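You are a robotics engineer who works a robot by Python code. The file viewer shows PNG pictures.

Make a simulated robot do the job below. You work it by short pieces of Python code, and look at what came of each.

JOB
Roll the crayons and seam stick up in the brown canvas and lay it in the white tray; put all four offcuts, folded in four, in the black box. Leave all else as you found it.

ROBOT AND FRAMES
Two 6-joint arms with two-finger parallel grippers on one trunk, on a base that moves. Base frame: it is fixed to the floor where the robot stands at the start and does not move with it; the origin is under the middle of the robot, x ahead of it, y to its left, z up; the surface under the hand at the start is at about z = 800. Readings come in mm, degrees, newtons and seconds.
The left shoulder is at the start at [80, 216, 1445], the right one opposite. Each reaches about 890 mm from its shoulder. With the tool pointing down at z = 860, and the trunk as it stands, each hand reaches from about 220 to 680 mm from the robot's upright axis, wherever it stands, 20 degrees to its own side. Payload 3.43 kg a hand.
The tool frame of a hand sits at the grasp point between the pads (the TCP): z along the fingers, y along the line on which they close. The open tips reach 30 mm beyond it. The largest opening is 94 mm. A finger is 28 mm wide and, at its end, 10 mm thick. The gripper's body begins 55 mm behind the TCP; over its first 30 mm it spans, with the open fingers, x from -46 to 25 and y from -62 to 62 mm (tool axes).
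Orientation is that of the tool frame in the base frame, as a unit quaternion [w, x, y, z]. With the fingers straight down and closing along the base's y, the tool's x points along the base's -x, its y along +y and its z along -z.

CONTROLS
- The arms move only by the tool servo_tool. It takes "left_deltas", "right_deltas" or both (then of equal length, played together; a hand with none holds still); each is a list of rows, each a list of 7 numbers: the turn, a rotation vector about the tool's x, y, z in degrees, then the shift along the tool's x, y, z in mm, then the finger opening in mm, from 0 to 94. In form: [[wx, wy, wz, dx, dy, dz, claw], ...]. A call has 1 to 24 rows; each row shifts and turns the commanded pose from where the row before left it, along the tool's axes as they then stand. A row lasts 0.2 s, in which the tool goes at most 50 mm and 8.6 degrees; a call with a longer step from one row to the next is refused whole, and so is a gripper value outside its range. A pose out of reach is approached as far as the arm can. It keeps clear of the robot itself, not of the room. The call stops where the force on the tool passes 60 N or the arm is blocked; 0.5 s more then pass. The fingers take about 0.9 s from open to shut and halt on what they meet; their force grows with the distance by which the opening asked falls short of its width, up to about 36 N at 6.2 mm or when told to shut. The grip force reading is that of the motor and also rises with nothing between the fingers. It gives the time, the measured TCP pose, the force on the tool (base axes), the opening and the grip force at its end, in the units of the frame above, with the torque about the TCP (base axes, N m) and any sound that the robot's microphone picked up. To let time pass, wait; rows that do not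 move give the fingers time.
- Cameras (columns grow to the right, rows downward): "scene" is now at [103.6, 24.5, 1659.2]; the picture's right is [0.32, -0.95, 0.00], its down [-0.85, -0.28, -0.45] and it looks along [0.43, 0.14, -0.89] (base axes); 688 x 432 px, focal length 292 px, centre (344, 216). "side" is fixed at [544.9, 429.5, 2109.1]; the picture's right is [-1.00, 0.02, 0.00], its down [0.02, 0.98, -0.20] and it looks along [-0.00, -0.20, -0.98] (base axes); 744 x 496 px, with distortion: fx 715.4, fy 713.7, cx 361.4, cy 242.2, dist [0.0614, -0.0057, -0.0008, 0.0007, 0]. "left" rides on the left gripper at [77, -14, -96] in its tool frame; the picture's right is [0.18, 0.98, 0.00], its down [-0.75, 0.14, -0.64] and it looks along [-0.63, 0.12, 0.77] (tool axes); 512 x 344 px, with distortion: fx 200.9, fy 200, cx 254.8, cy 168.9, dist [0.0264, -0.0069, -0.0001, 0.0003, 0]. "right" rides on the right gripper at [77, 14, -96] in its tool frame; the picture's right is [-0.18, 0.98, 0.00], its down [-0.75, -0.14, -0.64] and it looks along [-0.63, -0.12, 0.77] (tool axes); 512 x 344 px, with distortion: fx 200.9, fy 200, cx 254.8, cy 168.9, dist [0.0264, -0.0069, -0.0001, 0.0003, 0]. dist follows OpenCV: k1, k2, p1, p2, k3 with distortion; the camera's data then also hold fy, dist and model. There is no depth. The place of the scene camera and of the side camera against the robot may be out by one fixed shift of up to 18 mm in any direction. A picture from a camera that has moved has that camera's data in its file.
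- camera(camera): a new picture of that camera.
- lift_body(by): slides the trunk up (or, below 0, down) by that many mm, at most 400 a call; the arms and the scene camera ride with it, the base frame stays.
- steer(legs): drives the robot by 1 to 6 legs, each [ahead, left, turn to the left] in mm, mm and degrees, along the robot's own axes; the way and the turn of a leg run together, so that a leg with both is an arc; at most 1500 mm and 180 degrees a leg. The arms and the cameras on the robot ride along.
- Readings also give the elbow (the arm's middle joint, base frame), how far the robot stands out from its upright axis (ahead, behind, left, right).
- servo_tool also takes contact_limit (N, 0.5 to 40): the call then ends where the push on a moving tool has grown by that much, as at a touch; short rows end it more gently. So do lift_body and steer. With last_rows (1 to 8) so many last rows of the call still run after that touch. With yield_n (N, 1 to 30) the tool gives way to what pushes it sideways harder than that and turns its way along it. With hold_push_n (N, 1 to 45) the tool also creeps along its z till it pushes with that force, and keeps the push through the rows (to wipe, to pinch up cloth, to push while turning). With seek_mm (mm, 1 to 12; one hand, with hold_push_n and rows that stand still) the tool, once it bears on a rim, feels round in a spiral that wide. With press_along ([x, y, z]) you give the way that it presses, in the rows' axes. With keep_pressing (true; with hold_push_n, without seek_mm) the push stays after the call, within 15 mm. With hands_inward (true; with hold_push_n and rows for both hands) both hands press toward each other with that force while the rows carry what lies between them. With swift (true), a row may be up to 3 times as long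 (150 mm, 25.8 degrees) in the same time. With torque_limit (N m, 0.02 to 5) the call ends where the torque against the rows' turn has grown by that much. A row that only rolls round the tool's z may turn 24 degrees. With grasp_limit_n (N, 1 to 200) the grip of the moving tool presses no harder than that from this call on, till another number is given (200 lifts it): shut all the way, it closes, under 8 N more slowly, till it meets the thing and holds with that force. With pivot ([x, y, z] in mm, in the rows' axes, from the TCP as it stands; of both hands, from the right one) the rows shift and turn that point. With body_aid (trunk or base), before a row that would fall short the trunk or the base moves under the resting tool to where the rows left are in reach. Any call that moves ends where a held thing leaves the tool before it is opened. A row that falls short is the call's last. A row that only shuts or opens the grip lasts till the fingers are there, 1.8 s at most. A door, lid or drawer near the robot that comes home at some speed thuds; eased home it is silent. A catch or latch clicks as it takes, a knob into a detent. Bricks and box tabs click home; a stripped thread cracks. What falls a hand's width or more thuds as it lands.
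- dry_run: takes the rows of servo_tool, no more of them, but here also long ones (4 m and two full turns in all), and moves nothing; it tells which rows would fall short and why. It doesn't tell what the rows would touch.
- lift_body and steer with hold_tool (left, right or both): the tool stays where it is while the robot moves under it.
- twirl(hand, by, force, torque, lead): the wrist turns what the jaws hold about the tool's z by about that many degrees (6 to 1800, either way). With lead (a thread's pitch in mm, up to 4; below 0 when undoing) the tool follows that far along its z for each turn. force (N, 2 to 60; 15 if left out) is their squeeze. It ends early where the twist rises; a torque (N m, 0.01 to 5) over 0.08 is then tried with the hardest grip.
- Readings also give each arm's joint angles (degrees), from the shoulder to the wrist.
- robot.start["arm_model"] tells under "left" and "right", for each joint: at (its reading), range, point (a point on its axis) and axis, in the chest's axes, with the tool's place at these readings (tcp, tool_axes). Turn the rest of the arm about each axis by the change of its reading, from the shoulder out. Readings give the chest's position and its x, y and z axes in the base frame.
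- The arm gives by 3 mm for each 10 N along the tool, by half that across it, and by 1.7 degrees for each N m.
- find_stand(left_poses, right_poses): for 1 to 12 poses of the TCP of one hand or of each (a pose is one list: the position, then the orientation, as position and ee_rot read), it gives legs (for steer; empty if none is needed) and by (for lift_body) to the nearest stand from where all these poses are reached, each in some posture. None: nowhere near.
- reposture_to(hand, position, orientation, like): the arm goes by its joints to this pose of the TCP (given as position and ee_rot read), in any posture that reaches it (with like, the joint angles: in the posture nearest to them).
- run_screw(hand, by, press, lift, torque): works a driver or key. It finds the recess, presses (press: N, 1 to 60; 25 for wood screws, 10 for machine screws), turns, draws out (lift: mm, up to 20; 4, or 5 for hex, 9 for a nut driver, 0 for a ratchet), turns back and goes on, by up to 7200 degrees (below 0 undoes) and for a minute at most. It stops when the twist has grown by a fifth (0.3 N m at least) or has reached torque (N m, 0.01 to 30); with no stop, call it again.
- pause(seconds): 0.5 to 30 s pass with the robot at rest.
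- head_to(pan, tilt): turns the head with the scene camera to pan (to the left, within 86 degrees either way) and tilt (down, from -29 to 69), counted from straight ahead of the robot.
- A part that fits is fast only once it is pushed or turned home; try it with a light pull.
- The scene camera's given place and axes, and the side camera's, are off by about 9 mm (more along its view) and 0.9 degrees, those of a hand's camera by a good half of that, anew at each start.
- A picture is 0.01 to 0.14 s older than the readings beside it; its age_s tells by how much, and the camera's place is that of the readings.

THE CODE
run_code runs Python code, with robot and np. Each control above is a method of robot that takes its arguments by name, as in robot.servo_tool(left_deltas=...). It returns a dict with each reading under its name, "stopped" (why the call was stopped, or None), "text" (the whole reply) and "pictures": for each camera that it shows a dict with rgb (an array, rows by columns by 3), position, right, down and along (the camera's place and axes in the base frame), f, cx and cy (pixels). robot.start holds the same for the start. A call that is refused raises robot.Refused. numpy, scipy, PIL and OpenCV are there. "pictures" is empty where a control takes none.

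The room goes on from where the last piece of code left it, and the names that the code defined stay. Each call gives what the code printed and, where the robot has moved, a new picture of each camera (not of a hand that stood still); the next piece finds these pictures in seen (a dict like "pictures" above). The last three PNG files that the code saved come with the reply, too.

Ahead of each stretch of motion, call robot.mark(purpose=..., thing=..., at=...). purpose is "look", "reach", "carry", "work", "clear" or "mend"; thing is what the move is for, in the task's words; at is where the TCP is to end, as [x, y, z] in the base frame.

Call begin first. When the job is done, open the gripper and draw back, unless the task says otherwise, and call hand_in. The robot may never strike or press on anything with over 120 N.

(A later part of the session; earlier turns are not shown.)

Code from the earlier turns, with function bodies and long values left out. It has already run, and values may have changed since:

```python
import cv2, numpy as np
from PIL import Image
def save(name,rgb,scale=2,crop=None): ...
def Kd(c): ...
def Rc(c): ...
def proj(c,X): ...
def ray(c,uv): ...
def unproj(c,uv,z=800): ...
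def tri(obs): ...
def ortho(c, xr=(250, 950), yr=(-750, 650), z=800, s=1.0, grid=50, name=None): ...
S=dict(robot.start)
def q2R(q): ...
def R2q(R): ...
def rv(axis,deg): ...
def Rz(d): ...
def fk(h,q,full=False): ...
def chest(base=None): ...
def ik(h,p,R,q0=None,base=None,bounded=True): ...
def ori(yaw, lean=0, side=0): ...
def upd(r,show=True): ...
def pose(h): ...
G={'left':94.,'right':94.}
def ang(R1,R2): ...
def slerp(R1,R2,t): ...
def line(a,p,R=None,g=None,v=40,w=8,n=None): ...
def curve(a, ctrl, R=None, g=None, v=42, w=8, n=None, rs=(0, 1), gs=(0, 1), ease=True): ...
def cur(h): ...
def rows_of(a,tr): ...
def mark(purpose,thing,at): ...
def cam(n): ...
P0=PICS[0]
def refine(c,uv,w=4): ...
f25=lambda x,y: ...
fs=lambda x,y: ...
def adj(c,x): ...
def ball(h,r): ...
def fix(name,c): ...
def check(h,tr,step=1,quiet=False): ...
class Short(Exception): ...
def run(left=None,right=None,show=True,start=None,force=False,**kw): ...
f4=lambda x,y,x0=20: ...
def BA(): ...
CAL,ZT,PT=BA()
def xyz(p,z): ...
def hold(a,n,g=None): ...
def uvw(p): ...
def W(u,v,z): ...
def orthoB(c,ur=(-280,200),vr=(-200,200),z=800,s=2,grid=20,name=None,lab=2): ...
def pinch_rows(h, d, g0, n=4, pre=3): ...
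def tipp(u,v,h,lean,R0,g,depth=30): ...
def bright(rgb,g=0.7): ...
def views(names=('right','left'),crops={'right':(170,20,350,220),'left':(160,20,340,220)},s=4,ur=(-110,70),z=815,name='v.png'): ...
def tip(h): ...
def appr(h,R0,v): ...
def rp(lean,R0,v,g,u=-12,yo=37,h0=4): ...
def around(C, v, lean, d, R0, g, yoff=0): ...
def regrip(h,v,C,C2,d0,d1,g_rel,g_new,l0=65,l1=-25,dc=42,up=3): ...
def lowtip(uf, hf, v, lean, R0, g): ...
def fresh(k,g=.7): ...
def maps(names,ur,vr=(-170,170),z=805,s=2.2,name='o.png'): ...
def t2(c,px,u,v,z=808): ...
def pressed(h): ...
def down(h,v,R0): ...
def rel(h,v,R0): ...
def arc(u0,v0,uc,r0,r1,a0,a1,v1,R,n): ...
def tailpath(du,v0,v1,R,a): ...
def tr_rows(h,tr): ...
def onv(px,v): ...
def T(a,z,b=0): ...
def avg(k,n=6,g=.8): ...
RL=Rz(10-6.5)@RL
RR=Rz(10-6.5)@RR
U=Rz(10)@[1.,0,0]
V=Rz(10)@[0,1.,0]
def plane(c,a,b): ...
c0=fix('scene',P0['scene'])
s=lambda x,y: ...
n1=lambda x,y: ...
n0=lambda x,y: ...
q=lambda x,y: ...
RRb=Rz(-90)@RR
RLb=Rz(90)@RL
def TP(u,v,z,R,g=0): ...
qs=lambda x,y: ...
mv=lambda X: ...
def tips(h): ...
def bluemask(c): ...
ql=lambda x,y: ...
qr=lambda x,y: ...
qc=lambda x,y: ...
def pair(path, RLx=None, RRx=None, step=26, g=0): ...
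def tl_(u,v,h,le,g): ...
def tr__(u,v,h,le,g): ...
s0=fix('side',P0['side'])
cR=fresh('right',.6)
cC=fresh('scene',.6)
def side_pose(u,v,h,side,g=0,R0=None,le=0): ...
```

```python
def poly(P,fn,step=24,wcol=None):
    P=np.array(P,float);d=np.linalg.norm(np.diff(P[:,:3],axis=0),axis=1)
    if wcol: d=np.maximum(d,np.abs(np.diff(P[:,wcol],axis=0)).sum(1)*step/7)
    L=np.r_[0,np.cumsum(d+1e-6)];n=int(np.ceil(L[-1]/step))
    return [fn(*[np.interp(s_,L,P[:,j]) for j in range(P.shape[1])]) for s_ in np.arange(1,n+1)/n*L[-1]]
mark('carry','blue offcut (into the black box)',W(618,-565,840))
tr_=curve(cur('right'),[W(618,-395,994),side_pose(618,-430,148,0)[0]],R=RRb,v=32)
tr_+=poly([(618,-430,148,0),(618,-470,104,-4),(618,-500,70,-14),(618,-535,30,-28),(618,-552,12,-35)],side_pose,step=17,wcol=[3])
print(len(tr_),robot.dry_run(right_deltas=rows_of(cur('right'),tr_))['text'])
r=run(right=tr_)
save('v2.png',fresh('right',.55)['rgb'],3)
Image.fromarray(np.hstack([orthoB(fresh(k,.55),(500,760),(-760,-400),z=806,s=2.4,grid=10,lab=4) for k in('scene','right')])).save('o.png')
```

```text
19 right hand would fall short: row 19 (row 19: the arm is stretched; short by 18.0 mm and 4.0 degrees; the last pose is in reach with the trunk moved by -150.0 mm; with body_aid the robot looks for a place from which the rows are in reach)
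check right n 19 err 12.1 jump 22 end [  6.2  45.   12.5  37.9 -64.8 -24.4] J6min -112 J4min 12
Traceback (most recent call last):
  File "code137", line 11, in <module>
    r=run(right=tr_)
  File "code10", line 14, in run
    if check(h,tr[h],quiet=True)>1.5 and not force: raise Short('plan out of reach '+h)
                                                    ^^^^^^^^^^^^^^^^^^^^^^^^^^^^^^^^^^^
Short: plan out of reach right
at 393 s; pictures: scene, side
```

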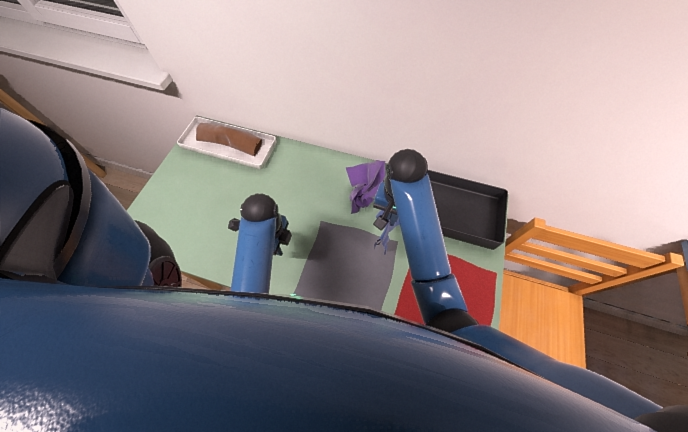

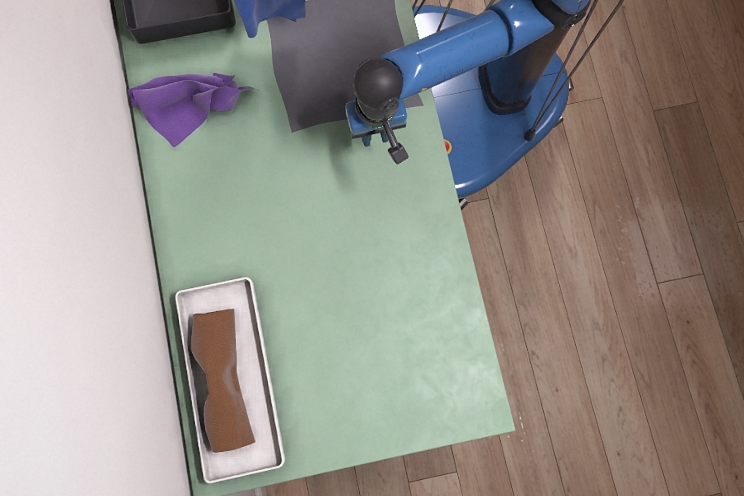

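```python
tr_=curve(cur('right'),[W(612,-400,996),side_pose(615,-470,150,0)[0]],R=RRb,v=34)
r=run(right=tr_,show=False)
upd(robot.lift_body(by=-50),False)
save('v3.png',fresh('right',.55)['rgb'],2.5)
h0=tip('right')[2]-4
tr_=poly([(615,-470,h0,0),(615,-492,84,-8),(615,-515,60,-17),(615,-545,28,-28),(615,-560,12,-35)],side_pose,step=16,wcol=[3])
t_=robot.dry_run(right_deltas=rows_of(cur('right'),tr_))['text'];print(len(tr_),t_)
if 'every' in t_: r=run(right=tr_)
save('v2.png',fresh('right',.55)['rgb'],3)
Image.fromarray(np.hstack([orthoB(fresh(k,.55),(500,760),(-760,-400),z=806,s=2.4,grid=10,lab=4) for k in('scene','right')])).save('o.png')
```

```text
8 every row is in reach
t=398.9 stop=None
  left p=[494.2 -12.2 850.2] F=[-1.4  0.   0.4] open=23.0 gf=0.0
  right p=[ 873.4 -408.2  839.7] F=[-0.4  1.3  2. ] open=6.3 gf=21.2
   > right joints allow a turn about the tool's z of: [180.0, -150.0]
  err right [ 0.5 -0.6 -0.9] 0.1 deg
at 399 s; pictures: scene, right, left, side, v3.png, v2.png, o.png
```

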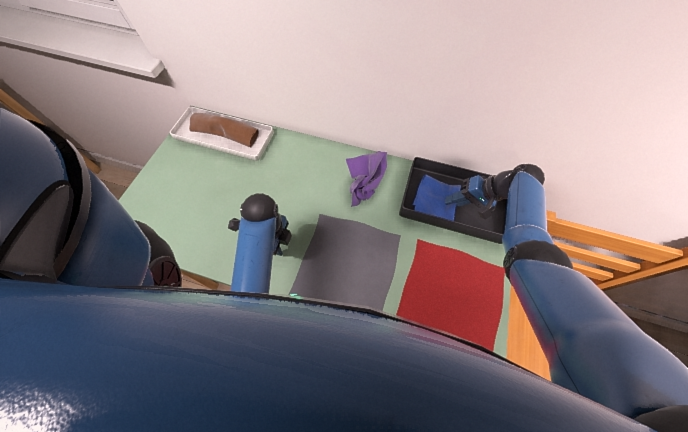

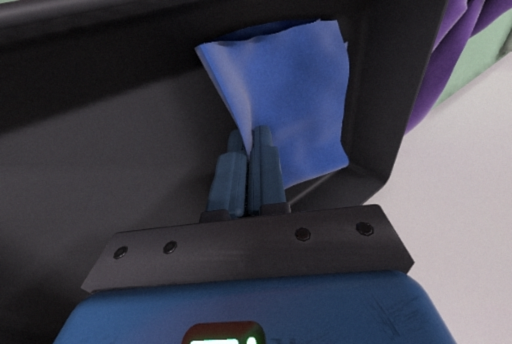

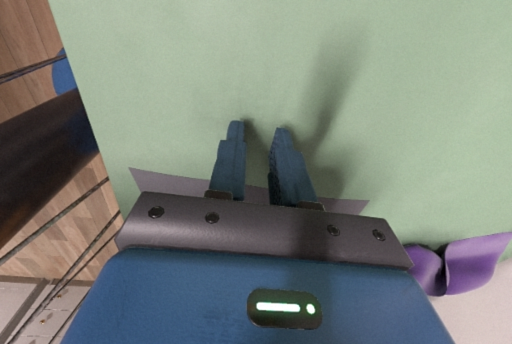

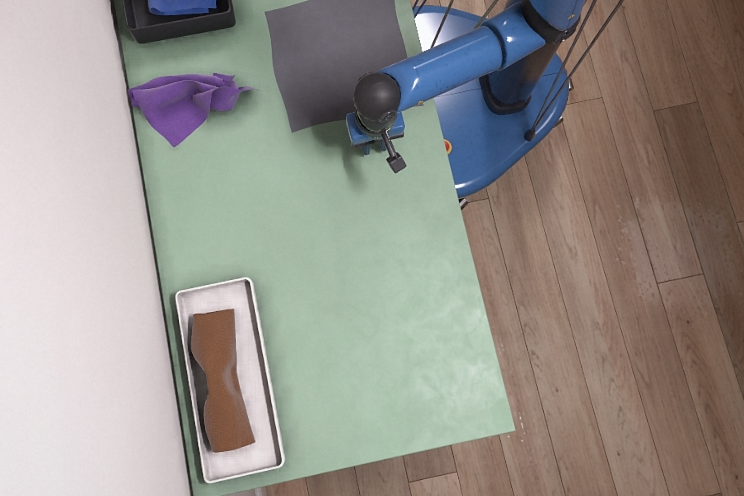

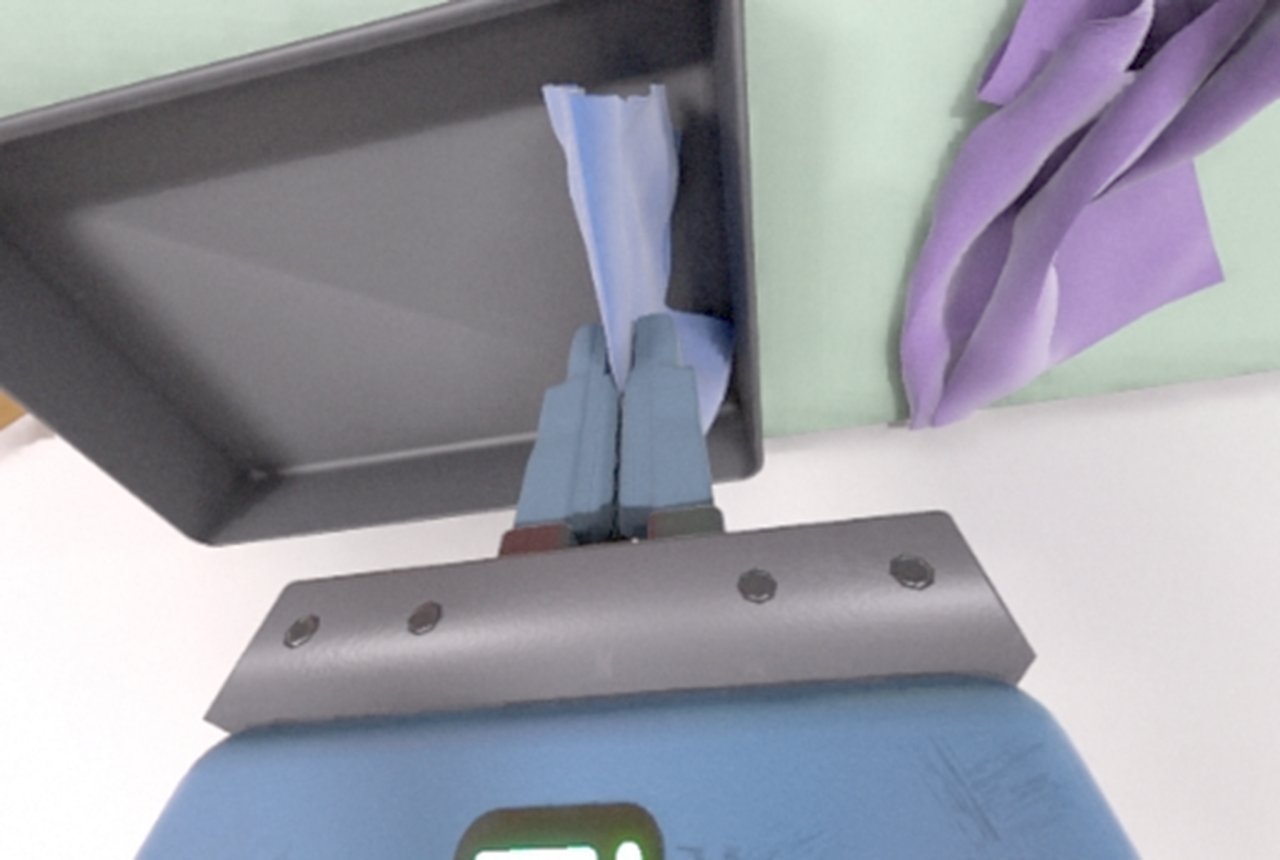

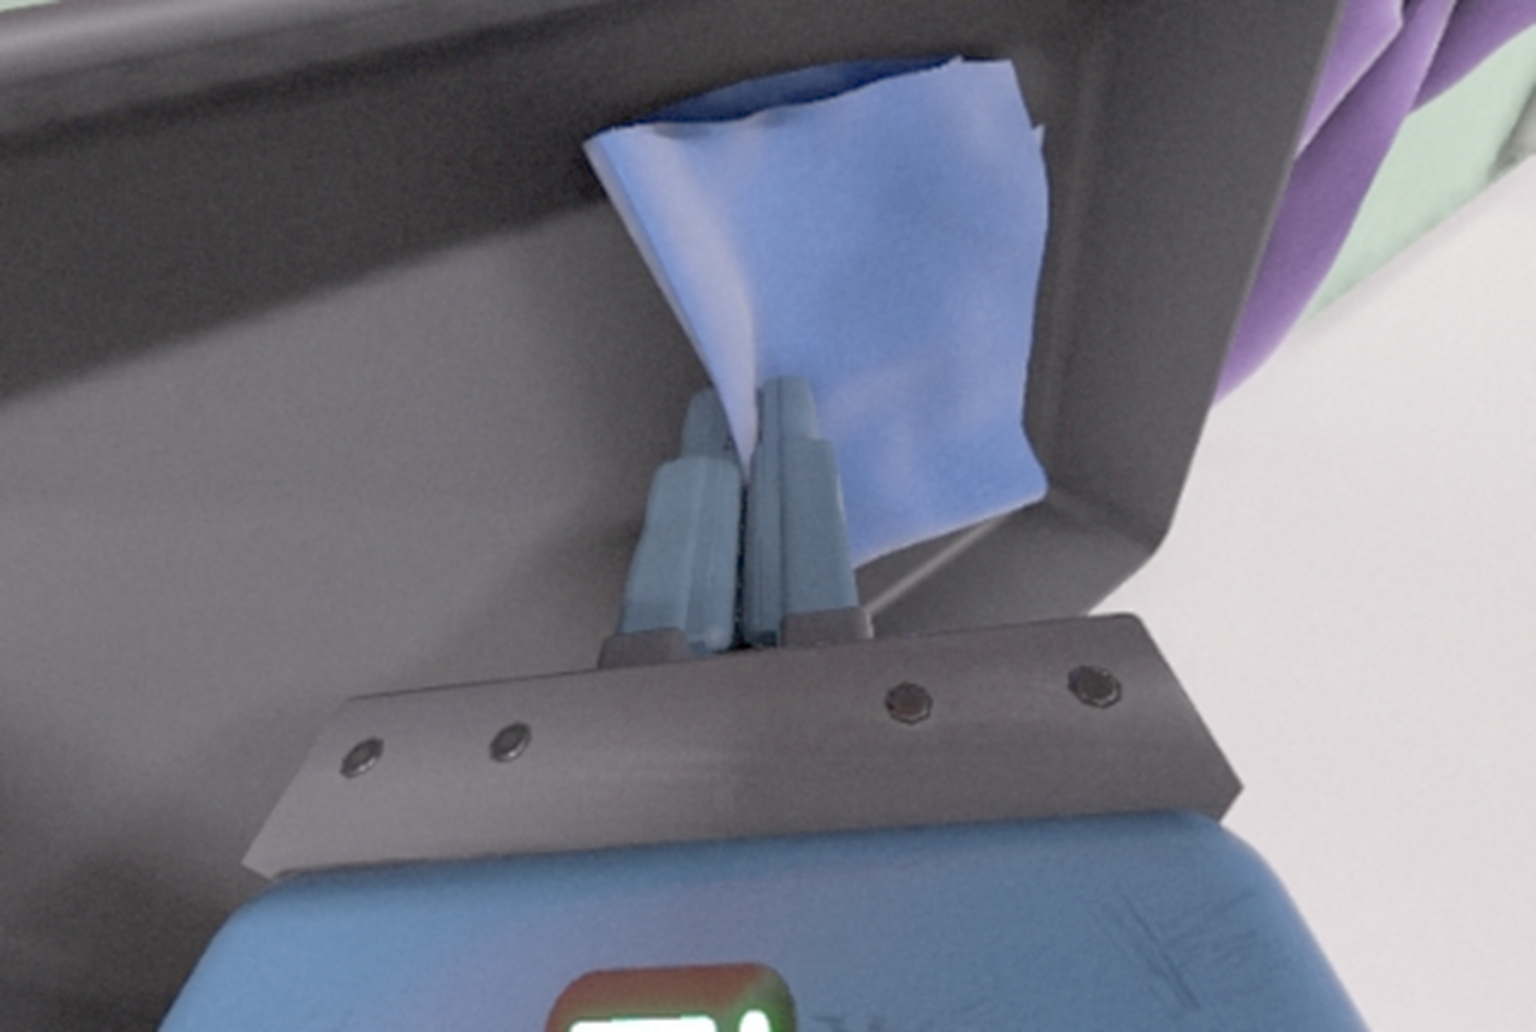

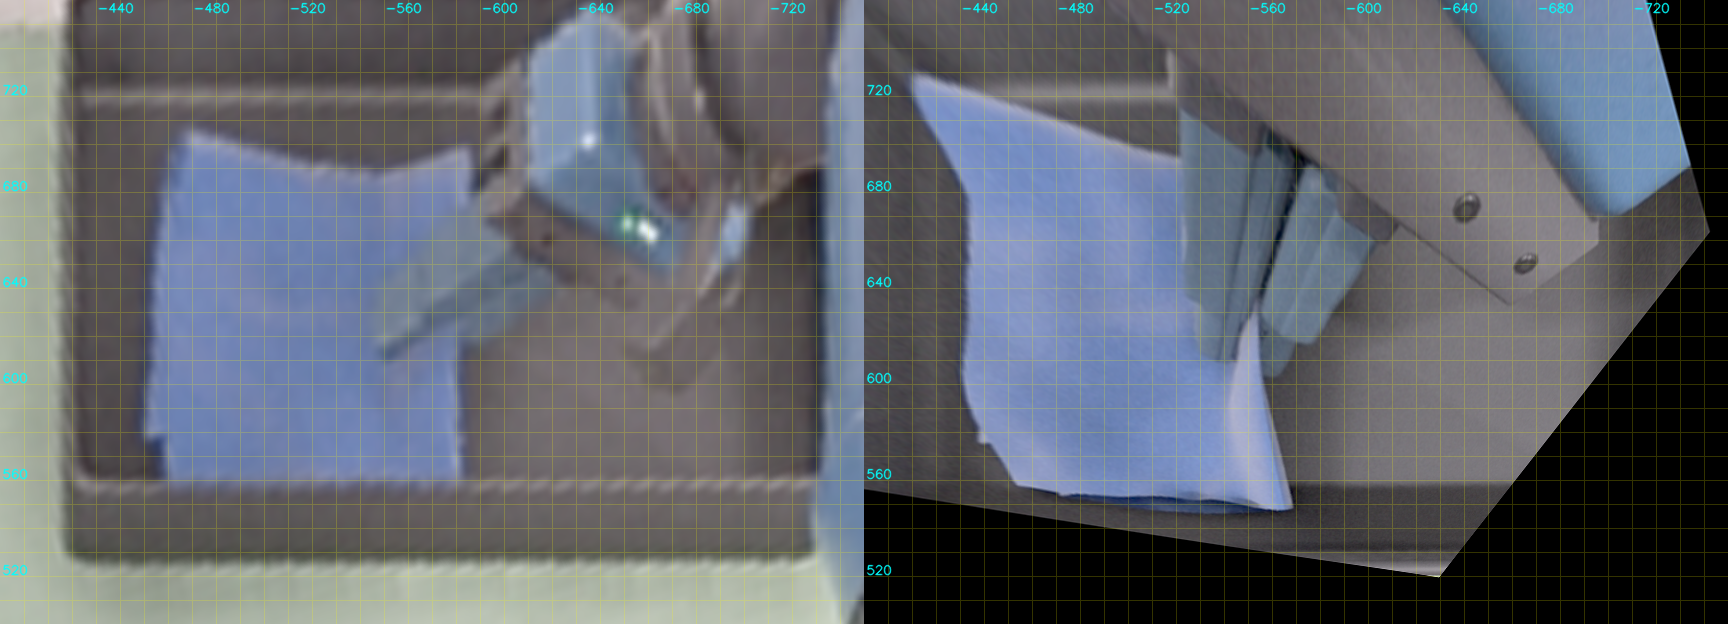

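```python
print(tip('right'),tip('left'))
```

```text
[ 615.4 -560.6   15.1] [ 310.8 -121.9   20.2]
at 399 s; pictures: none, as the robot has not moved
```

```python
print(G, RL, RR, RLb, RRb)
save('a.png',fresh('scene')['rgb'],2)
save('b.png',fresh('right')['rgb'],2)
save('c.png',fresh('side')['rgb'],1.7)
```

```text
{'left': 24.0, 'right': 0.0} [[-0.2  1.   0. ]
 [ 1.   0.2  0. ]
 [ 0.   0.  -1. ]] [[ 0.2 -1.   0. ]
 [-1.  -0.2  0. ]
 [ 0.   0.  -1. ]] [[-1.  -0.2  0. ]
 [-0.2  1.   0. ]
 [ 0.   0.  -1. ]] [[-1.  -0.2  0. ]
 [-0.2  1.   0. ]
 [ 0.   0.  -1. ]]
at 399 s; pictures: a.png, b.png, c.png
```

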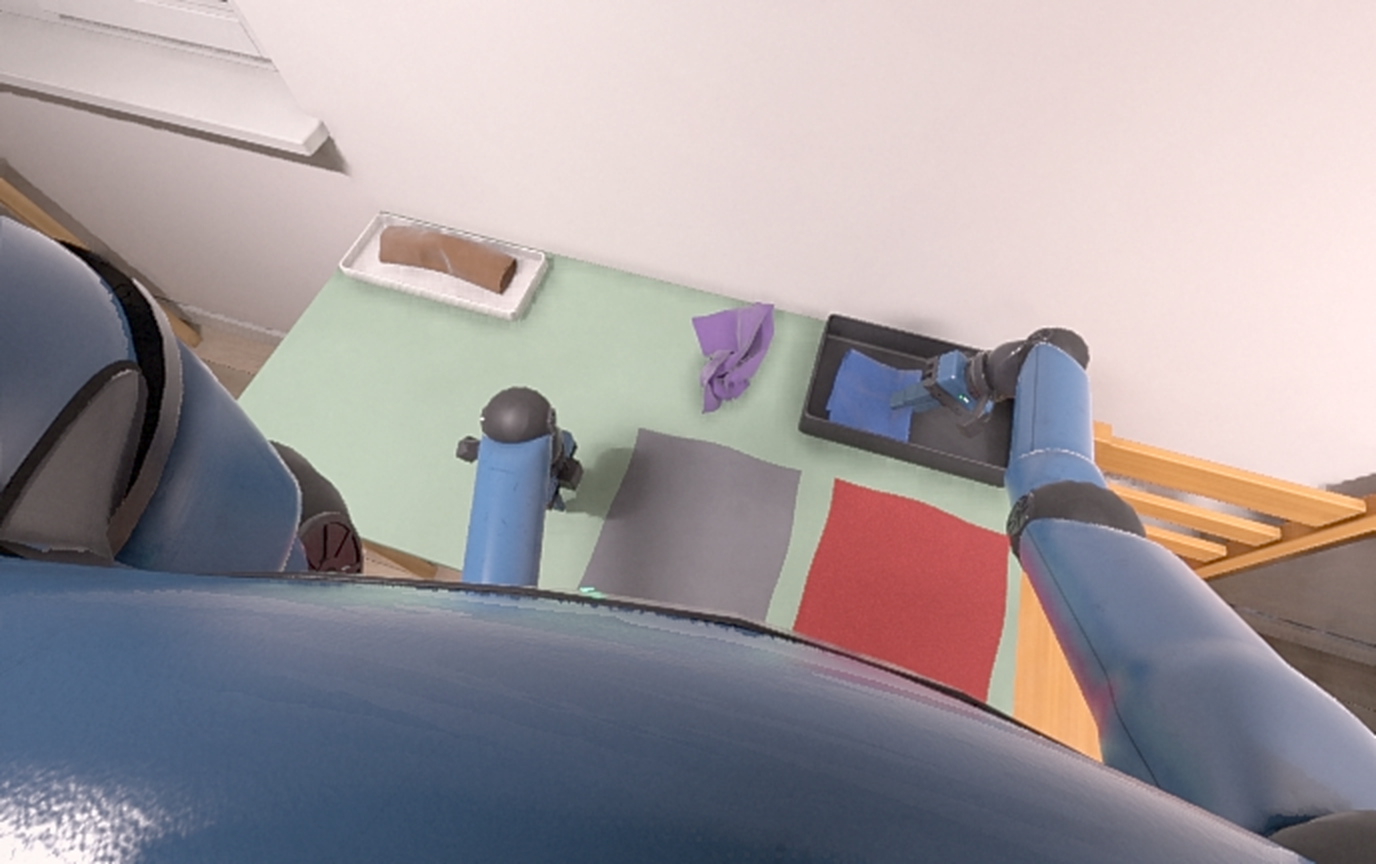

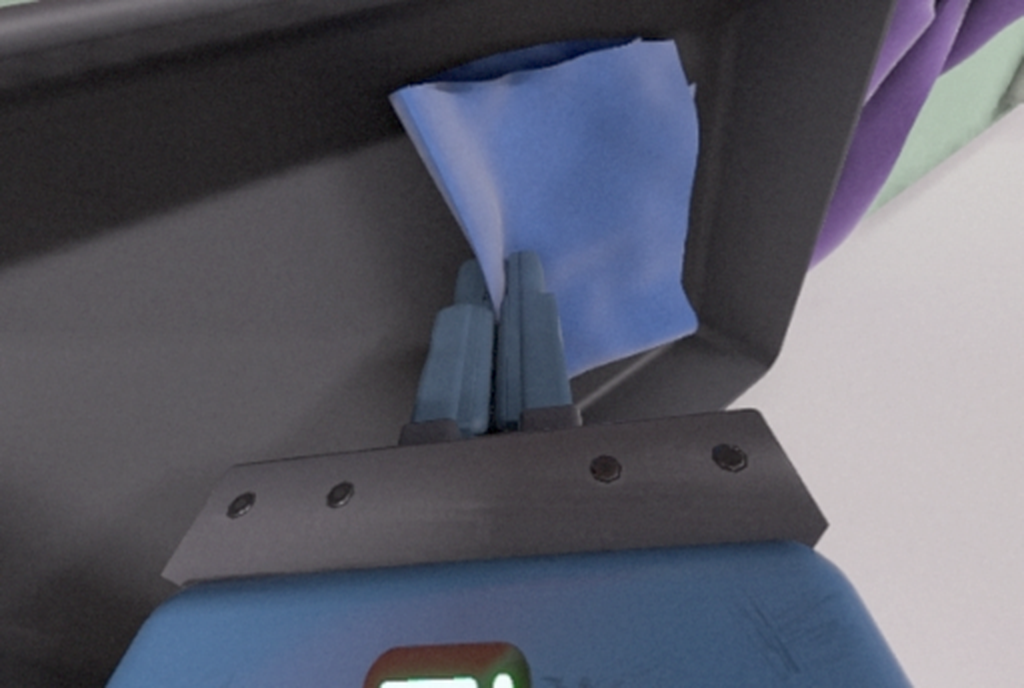

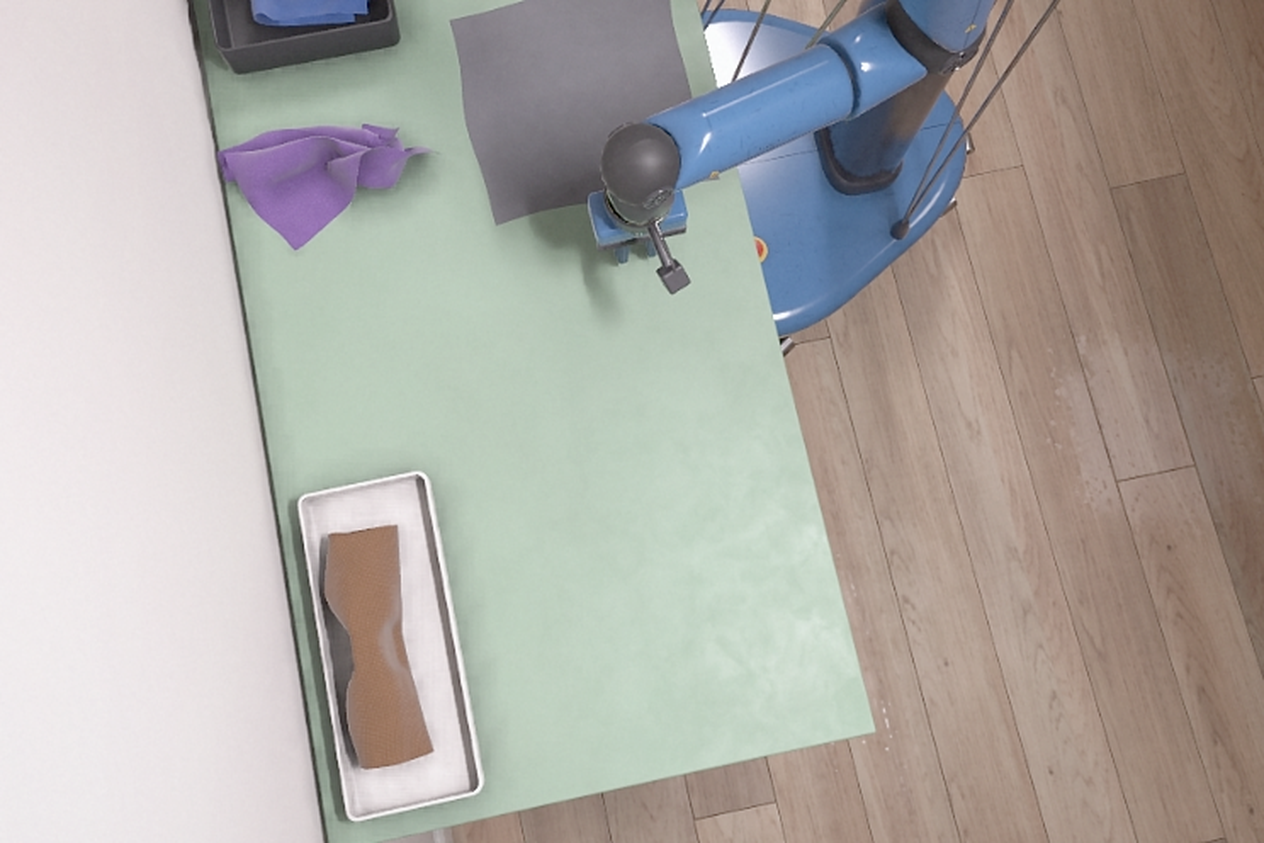

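```python
a=cur('right');p,R,_=a
t=hold(a,4,20)
t+=line(t[-1],p-45*R[:,2]+np.array([0,0,2]),R,20,v=14)
t+=line(t[-1],p-110*R[:,2]+np.array([0,0,12])-25*U,R,24,v=35)
check('right',t)
mark('clear','blue offcut',t[-1][0])
r=run(right=t)
print(tip('right'))
save('a.png',fresh('scene')['rgb'],4,(370,130,560,280))
save('b.png',fresh('right')['rgb'],2)
```

```text
check right n 11 err 0.0 jump 8 end [  14.9   29.6   68.4   35.1 -105.    -7.6] J6min -105 J4min 36
t=402.0 stop=None
  left p=[493.9 -12.1 850.2] F=[-1.6 -0.3  0.7] open=23.0 gf=0.1
  right p=[ 859.  -475.3  942.8] F=[0.5 2.1 0.6] open=23.4 gf=0.0
   > right joints allow a turn about the tool's z of: [180.0, -160.0]
  err right [-0.8 -0.6  1. ] 0.3 deg
[ 589.7 -624.3  118.2]
at 402 s; pictures: scene, right, side, a.png, b.png
```

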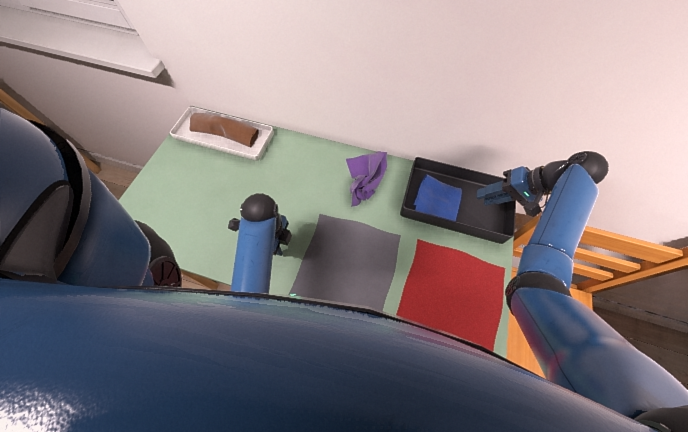

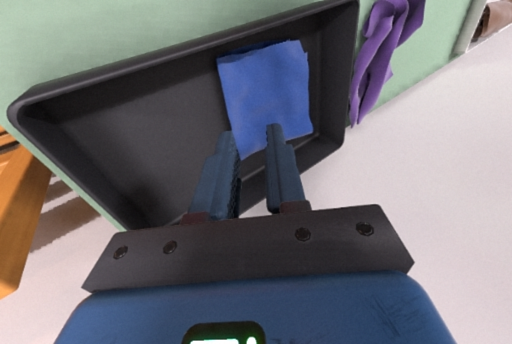

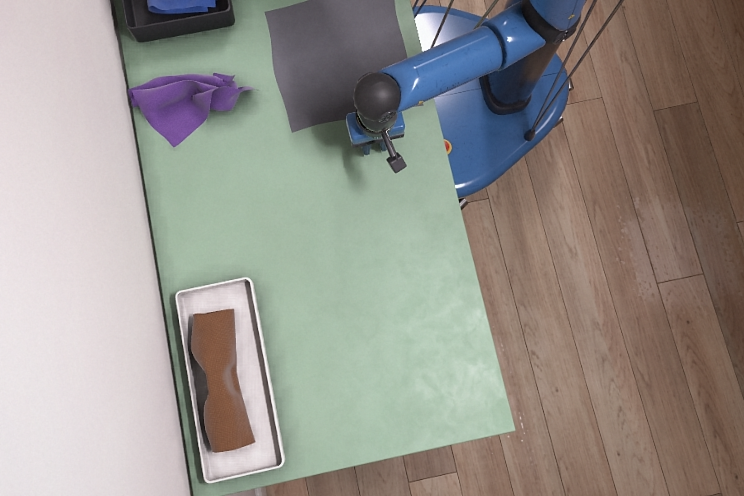

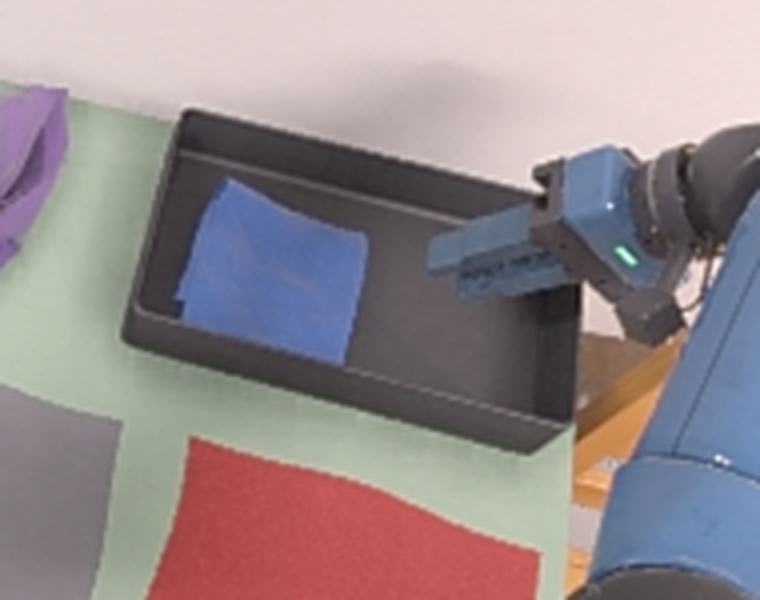

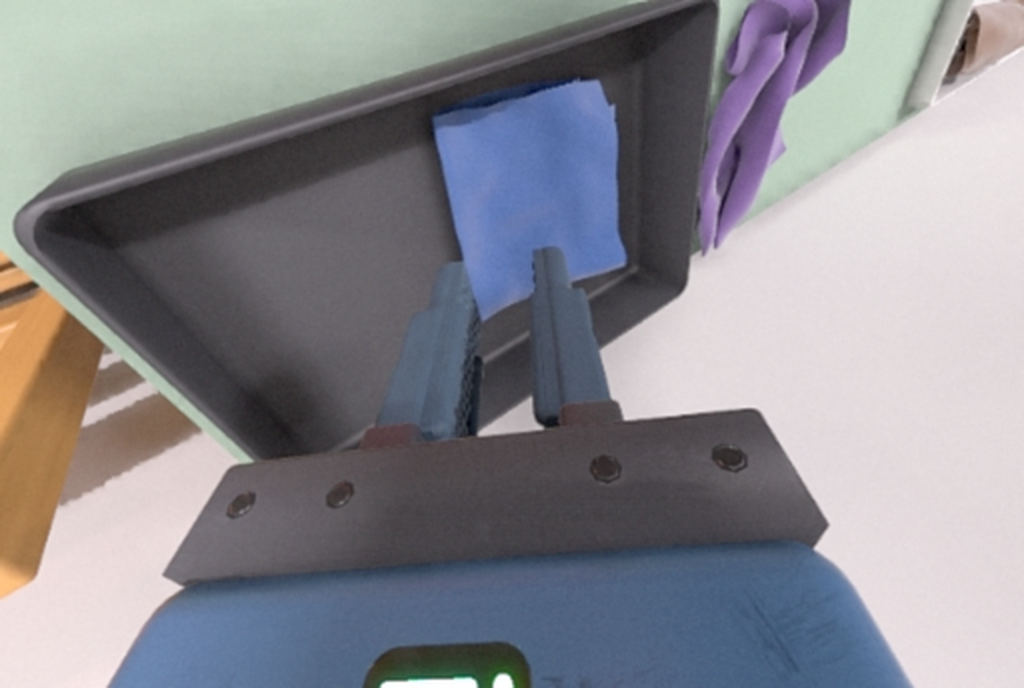

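```python
cs={k:avg(k,4) for k in ['scene','side','left','right']}
ims=[orthoB(cs[k],(170,500),(-480,-150),z=801,s=1.6,grid=10,lab=4) for k in ['scene','side','left']]
Image.fromarray(np.hstack(ims)).save('o.png')
ims=[orthoB(cs[k],(170,500),(-790,-440),z=801,s=2,grid=10,lab=4) for k in ['scene']]
ims.append(orthoB(cs['right'],(500,830),(-760,-410),z=807,s=2,grid=10,lab=4))
Image.fromarray(np.hstack(ims)).save('o2.png')
print({k:S[k] for k in S if 'trunk' in k or 'chest' in k or 'robot' in k})
```

```text
{'trunk travel left (down, up)': [-731.0, 109.0], 'robot x, y, heading': [232.9, -350.8, 10.2], 'chest position': [234.1, -348.4, 1398.8], 'chest axes': [[0.9844, 0.1761, 0.0], [-0.1761, 0.9844, 0.0001], [0.0, -0.0001, 1.0]]}
at 402 s; pictures: o.png, o2.png
```

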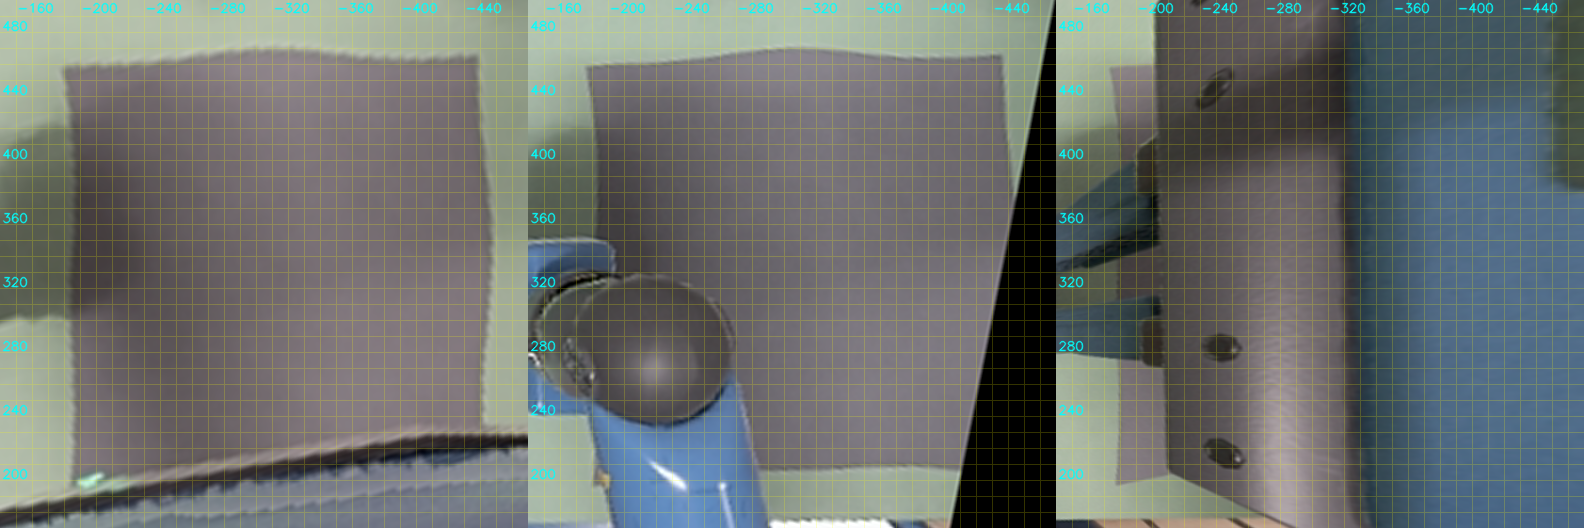

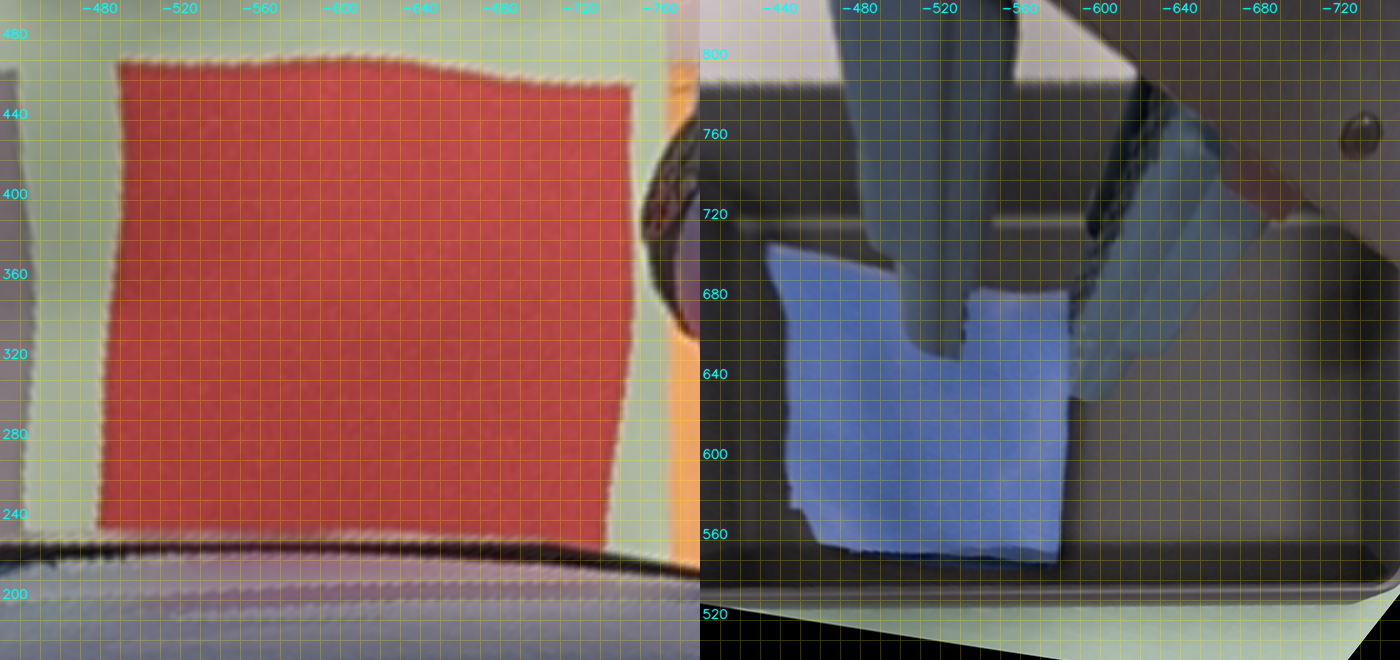

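```python
aL=cur('left');aR=cur('right')
pL=W(329,-208,845);pR=W(336,-438,845)
tr=curve(aR,[aR[0]-90*U+np.array([0,0,10]),W(340,-470,930),pR],RR,32,v=42,w=7.5,rs=(0,.95))
n=len(tr)
tl=hold(aL,n-6)+curve(aL,[W(318,-150,862),W(329,-205,862),pL],RL,32,n=6)
check('right',tr);check('left',tl)
d=robot.dry_run(left_deltas=rows_of(aL,tl),right_deltas=rows_of(aR,tr));print(d['text'])
# the lifted and laying poses
for (u,h,le) in [(333,140,0),(333,150,20),(420,140,20),(300,12,40),(280,12,40)]:
    l=tipp(u,-208,h,le,RL,0);rr=tipp(u,-438,h,le,RR,0)
    print(u,h,le,ik('left',l[0],l[1],ik('left',pL,RL)[0]),ik('right',rr[0],rr[1],ik('right',pR,RR,[15,30,0,68,35,-105,-90])[0]))
```

```text
check right n 14 err 10.2 jump 6 end [-35.4  -5.9 105.3  -0.  -99.4 -54.5] J6min -115 J4min 73
check left n 14 err 0.0 jump 4 end [ -3.7 -16.2 114.5   0.  -98.3 -86.4] J6min -100 J4min 115
right hand would fall short: row 4, 5, 6 (row 4: joint 5 at its end (1 is at the shoulder); short by 8.0 mm and 2.0 degrees; another posture of the arm reaches the last pose; with body_aid the robot looks for a place from which the rows are in reach)
333 140 0 (array([  -3.7,  -14.4,    0. ,  134.2,    0. , -115. ,  -86.5]), 19.410530311082535) (array([ -35.7,   -5.1,    0. ,  125.2,   -0. , -115. ,  -54.1]), 21.57467453474181)
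333 150 20 (array([ -5.2, -25.1,   0. , 143. ,  -1.7, -97.9, -85.5]), 1.2600272752532156e-11) (array([ -46.3,  -11.2,    0. ,  132.8,  -15. , -106.9,  -49.8]), 2.3960911541065316e-13)
420 140 20 (array([ -3.6, -10.5,   0. , 130.1,  -1.2, -99.7, -87. ]), 4.145441875577969e-12) (array([ -35. ,   -1.5,    0. ,  121.2,  -11.7, -102.8,  -59.1]), 3.8501005513044484e-13)
300 12 40 (array([-12.3, -43.4,   0. , 118.3, -13.2, -36.3, -69.9]), 2.6958378552678894e-13) (array([-68.5, -24.2,   0. , 109.8, -38.8, -73. , -13.8]), 2.803805169245927e-11)
280 12 40 (array([-16.6, -46.3,   0. , 119. , -18.4, -35.3, -62.1]), 1.815755910566553e-13) (array([-74.1, -25.2,   0. , 110.4, -39.6, -76.2,  -9.1]), 5.380820236130201e-13)
at 402 s; pictures: scene, side
```

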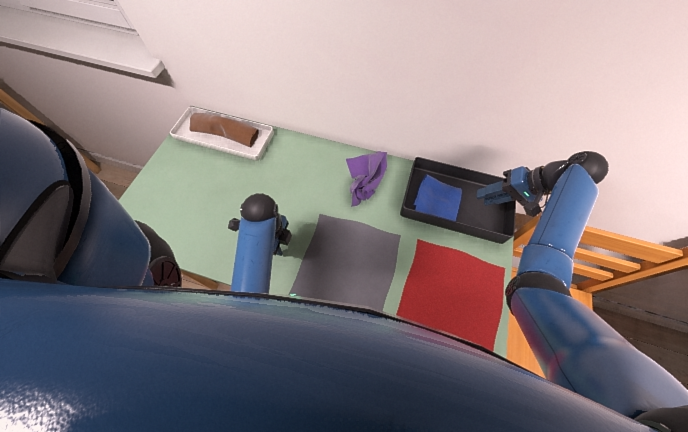

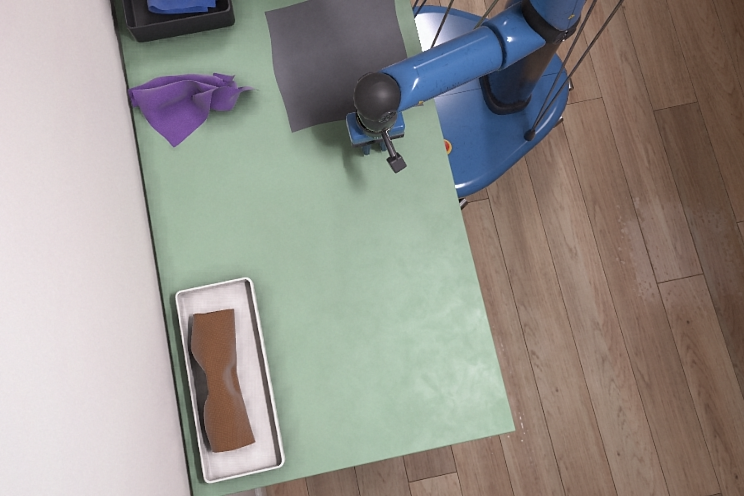

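```python
tr0=curve(aR,[aR[0]-90*U+np.array([0,0,-5]),W(345,-470,905),pR],RR,32,v=42,w=7,rs=(0,1))
n=len(tr0)
tr=[(p,rv(V,-10*np.sin(np.pi*(i+1)/n))@R,g) for i,(p,R,g) in enumerate(tr0)]
tl=hold(aL,n-6)+curve(aL,[W(318,-150,862),W(329,-205,862),pL],RL,32,n=6)
e=check('right',tr)
print([np.round(uvw(p+30*R[:,2])[0]) for p,R,g in tr])
a=np.array(rows_of(aR,tr));print(np.linalg.norm(a[:,:3],axis=1).max())
d=robot.dry_run(left_deltas=rows_of(aL,tl),right_deltas=rows_of(aR,tr));print(d['text'])
if e<1 and 'short' not in d['text']:
    mark('reach','grey offcut',pR)
    r=run(left=tl,right=tr)
    maps(['left','right'],(180,490),(-480,-160),z=801,s=2.2)
```

```text
check right n 14 err 0.0 jump 7 end [-35.4  -5.9 105.3  -0.  -99.4 -54.5] J6min -109 J4min 74
[array([ 575., -624.,  917.]), array([ 557., -620.,  914.]), array([ 535., -612.,  911.]), array([ 513., -600.,  907.]), array([ 489., -585.,  901.]), array([ 464., -568.,  895.]), array([ 440., -549.,  888.]), array([ 417., -529.,  880.]), array([ 396., -508.,  871.]), array([ 377., -489.,  861.]), array([ 361., -472.,  850.]), array([ 348., -457.,  839.]), array([ 340., -445.,  827.]), array([ 336., -438.,  815.])]
7.725725775233891
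every row is in reach
t=405.3 stop=None
  left p=[526.9 -94.2 844.8] F=[-2.4 -0.3  3.2] open=31.9 gf=0.1
  right p=[ 574.3 -318.5  845.6] F=[2.5 0.5 1.9] open=32.3 gf=0.0
   > left joints allow a turn about the tool's z of: [80.0, -250.0]
   > right joints allow a turn about the tool's z of: [220.0, -110.0]
  err left [-0.2 -0.5 -0.2] 0.3 deg
  err right [0.3 0.5 0.6] 0.3 deg
at 405 s; pictures: scene, right, left, side, o.png
```

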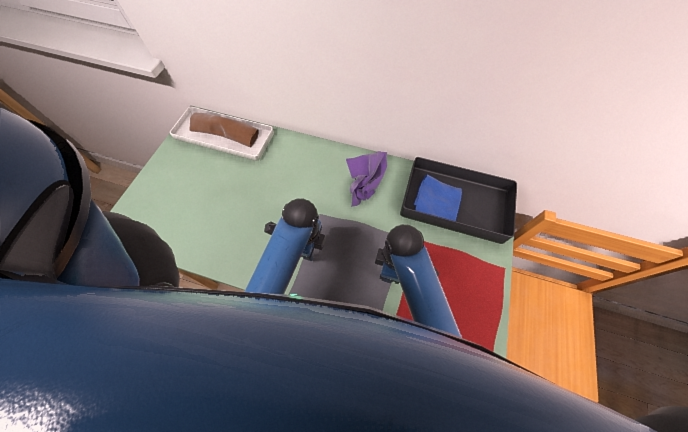

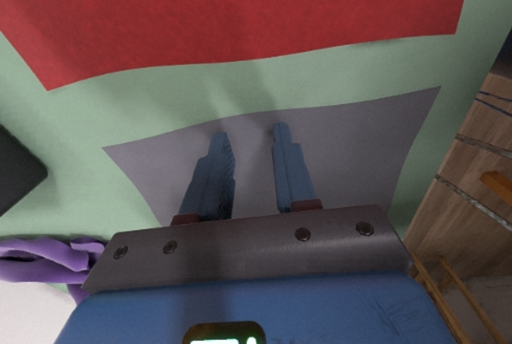

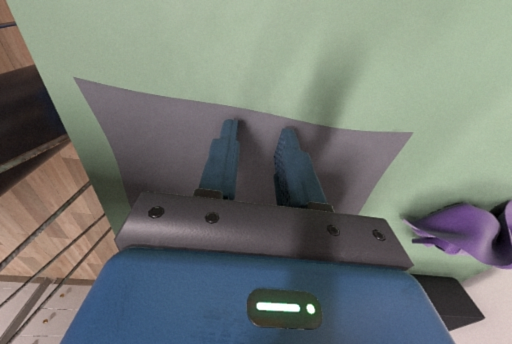

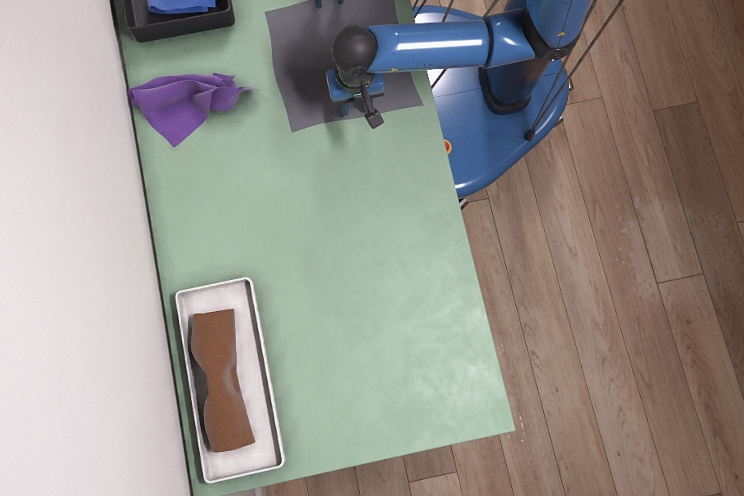

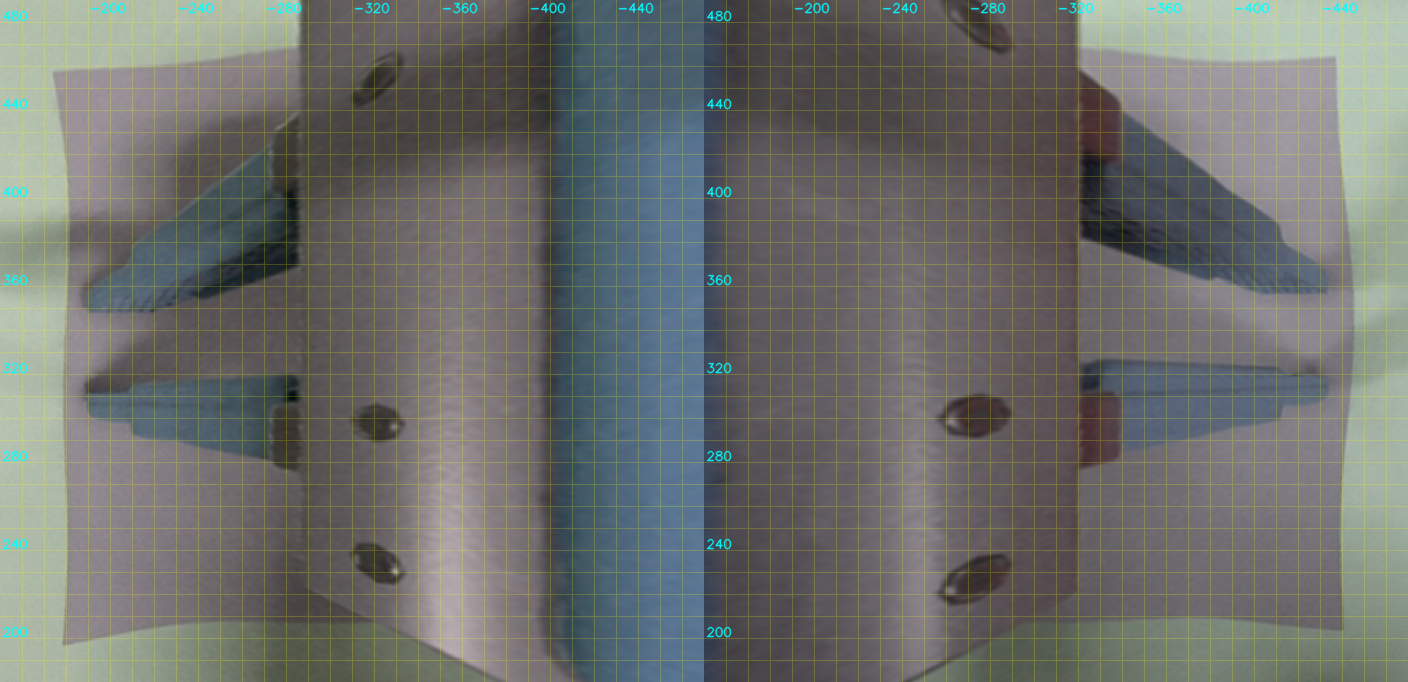

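```python
pL=W(328.5,-208,832.5);pR=W(335.5,-437,832.5)
mark('reach','grey offcut',pR)
run(left=line(cur('left'),pL,RL,32,n=2),right=line(cur('right'),pR,RR,32,n=2),show=False)
mark('work','grey offcut',pR)
r=run(left=pinch_rows('left',[0,0,0],32),right=pinch_rows('right',[0,0,0],32),hold_push_n=6)
print(tip('left'),tip('right'))
Image.fromarray(np.hstack([fresh('left')['rgb'],fresh('right')['rgb']])).resize((1536,516),Image.LANCZOS).save('a.png')
```

```text
t=410.8 stop=None
  left p=[526.6 -94.6 831.4] F=[-2.  -0.8  7.2] open=1.3 gf=25.7
  right p=[ 573.2 -317.6  831.1] F=[0.7 0.5 6.3] open=1.7 gf=36.0
   > left joints allow a turn about the tool's z of: [80.0, -250.0]
   > right joints allow a turn about the tool's z of: [220.0, -110.0]
  err left [-0.1  0.  -2.2] 0.5 deg
  err right [-0.1  1.  -1.7] 0.1 deg
[ 328.5 -208.9    1.4] [ 335.5 -436.4    1.1]
at 411 s; pictures: scene, right, left, side, a.png
```

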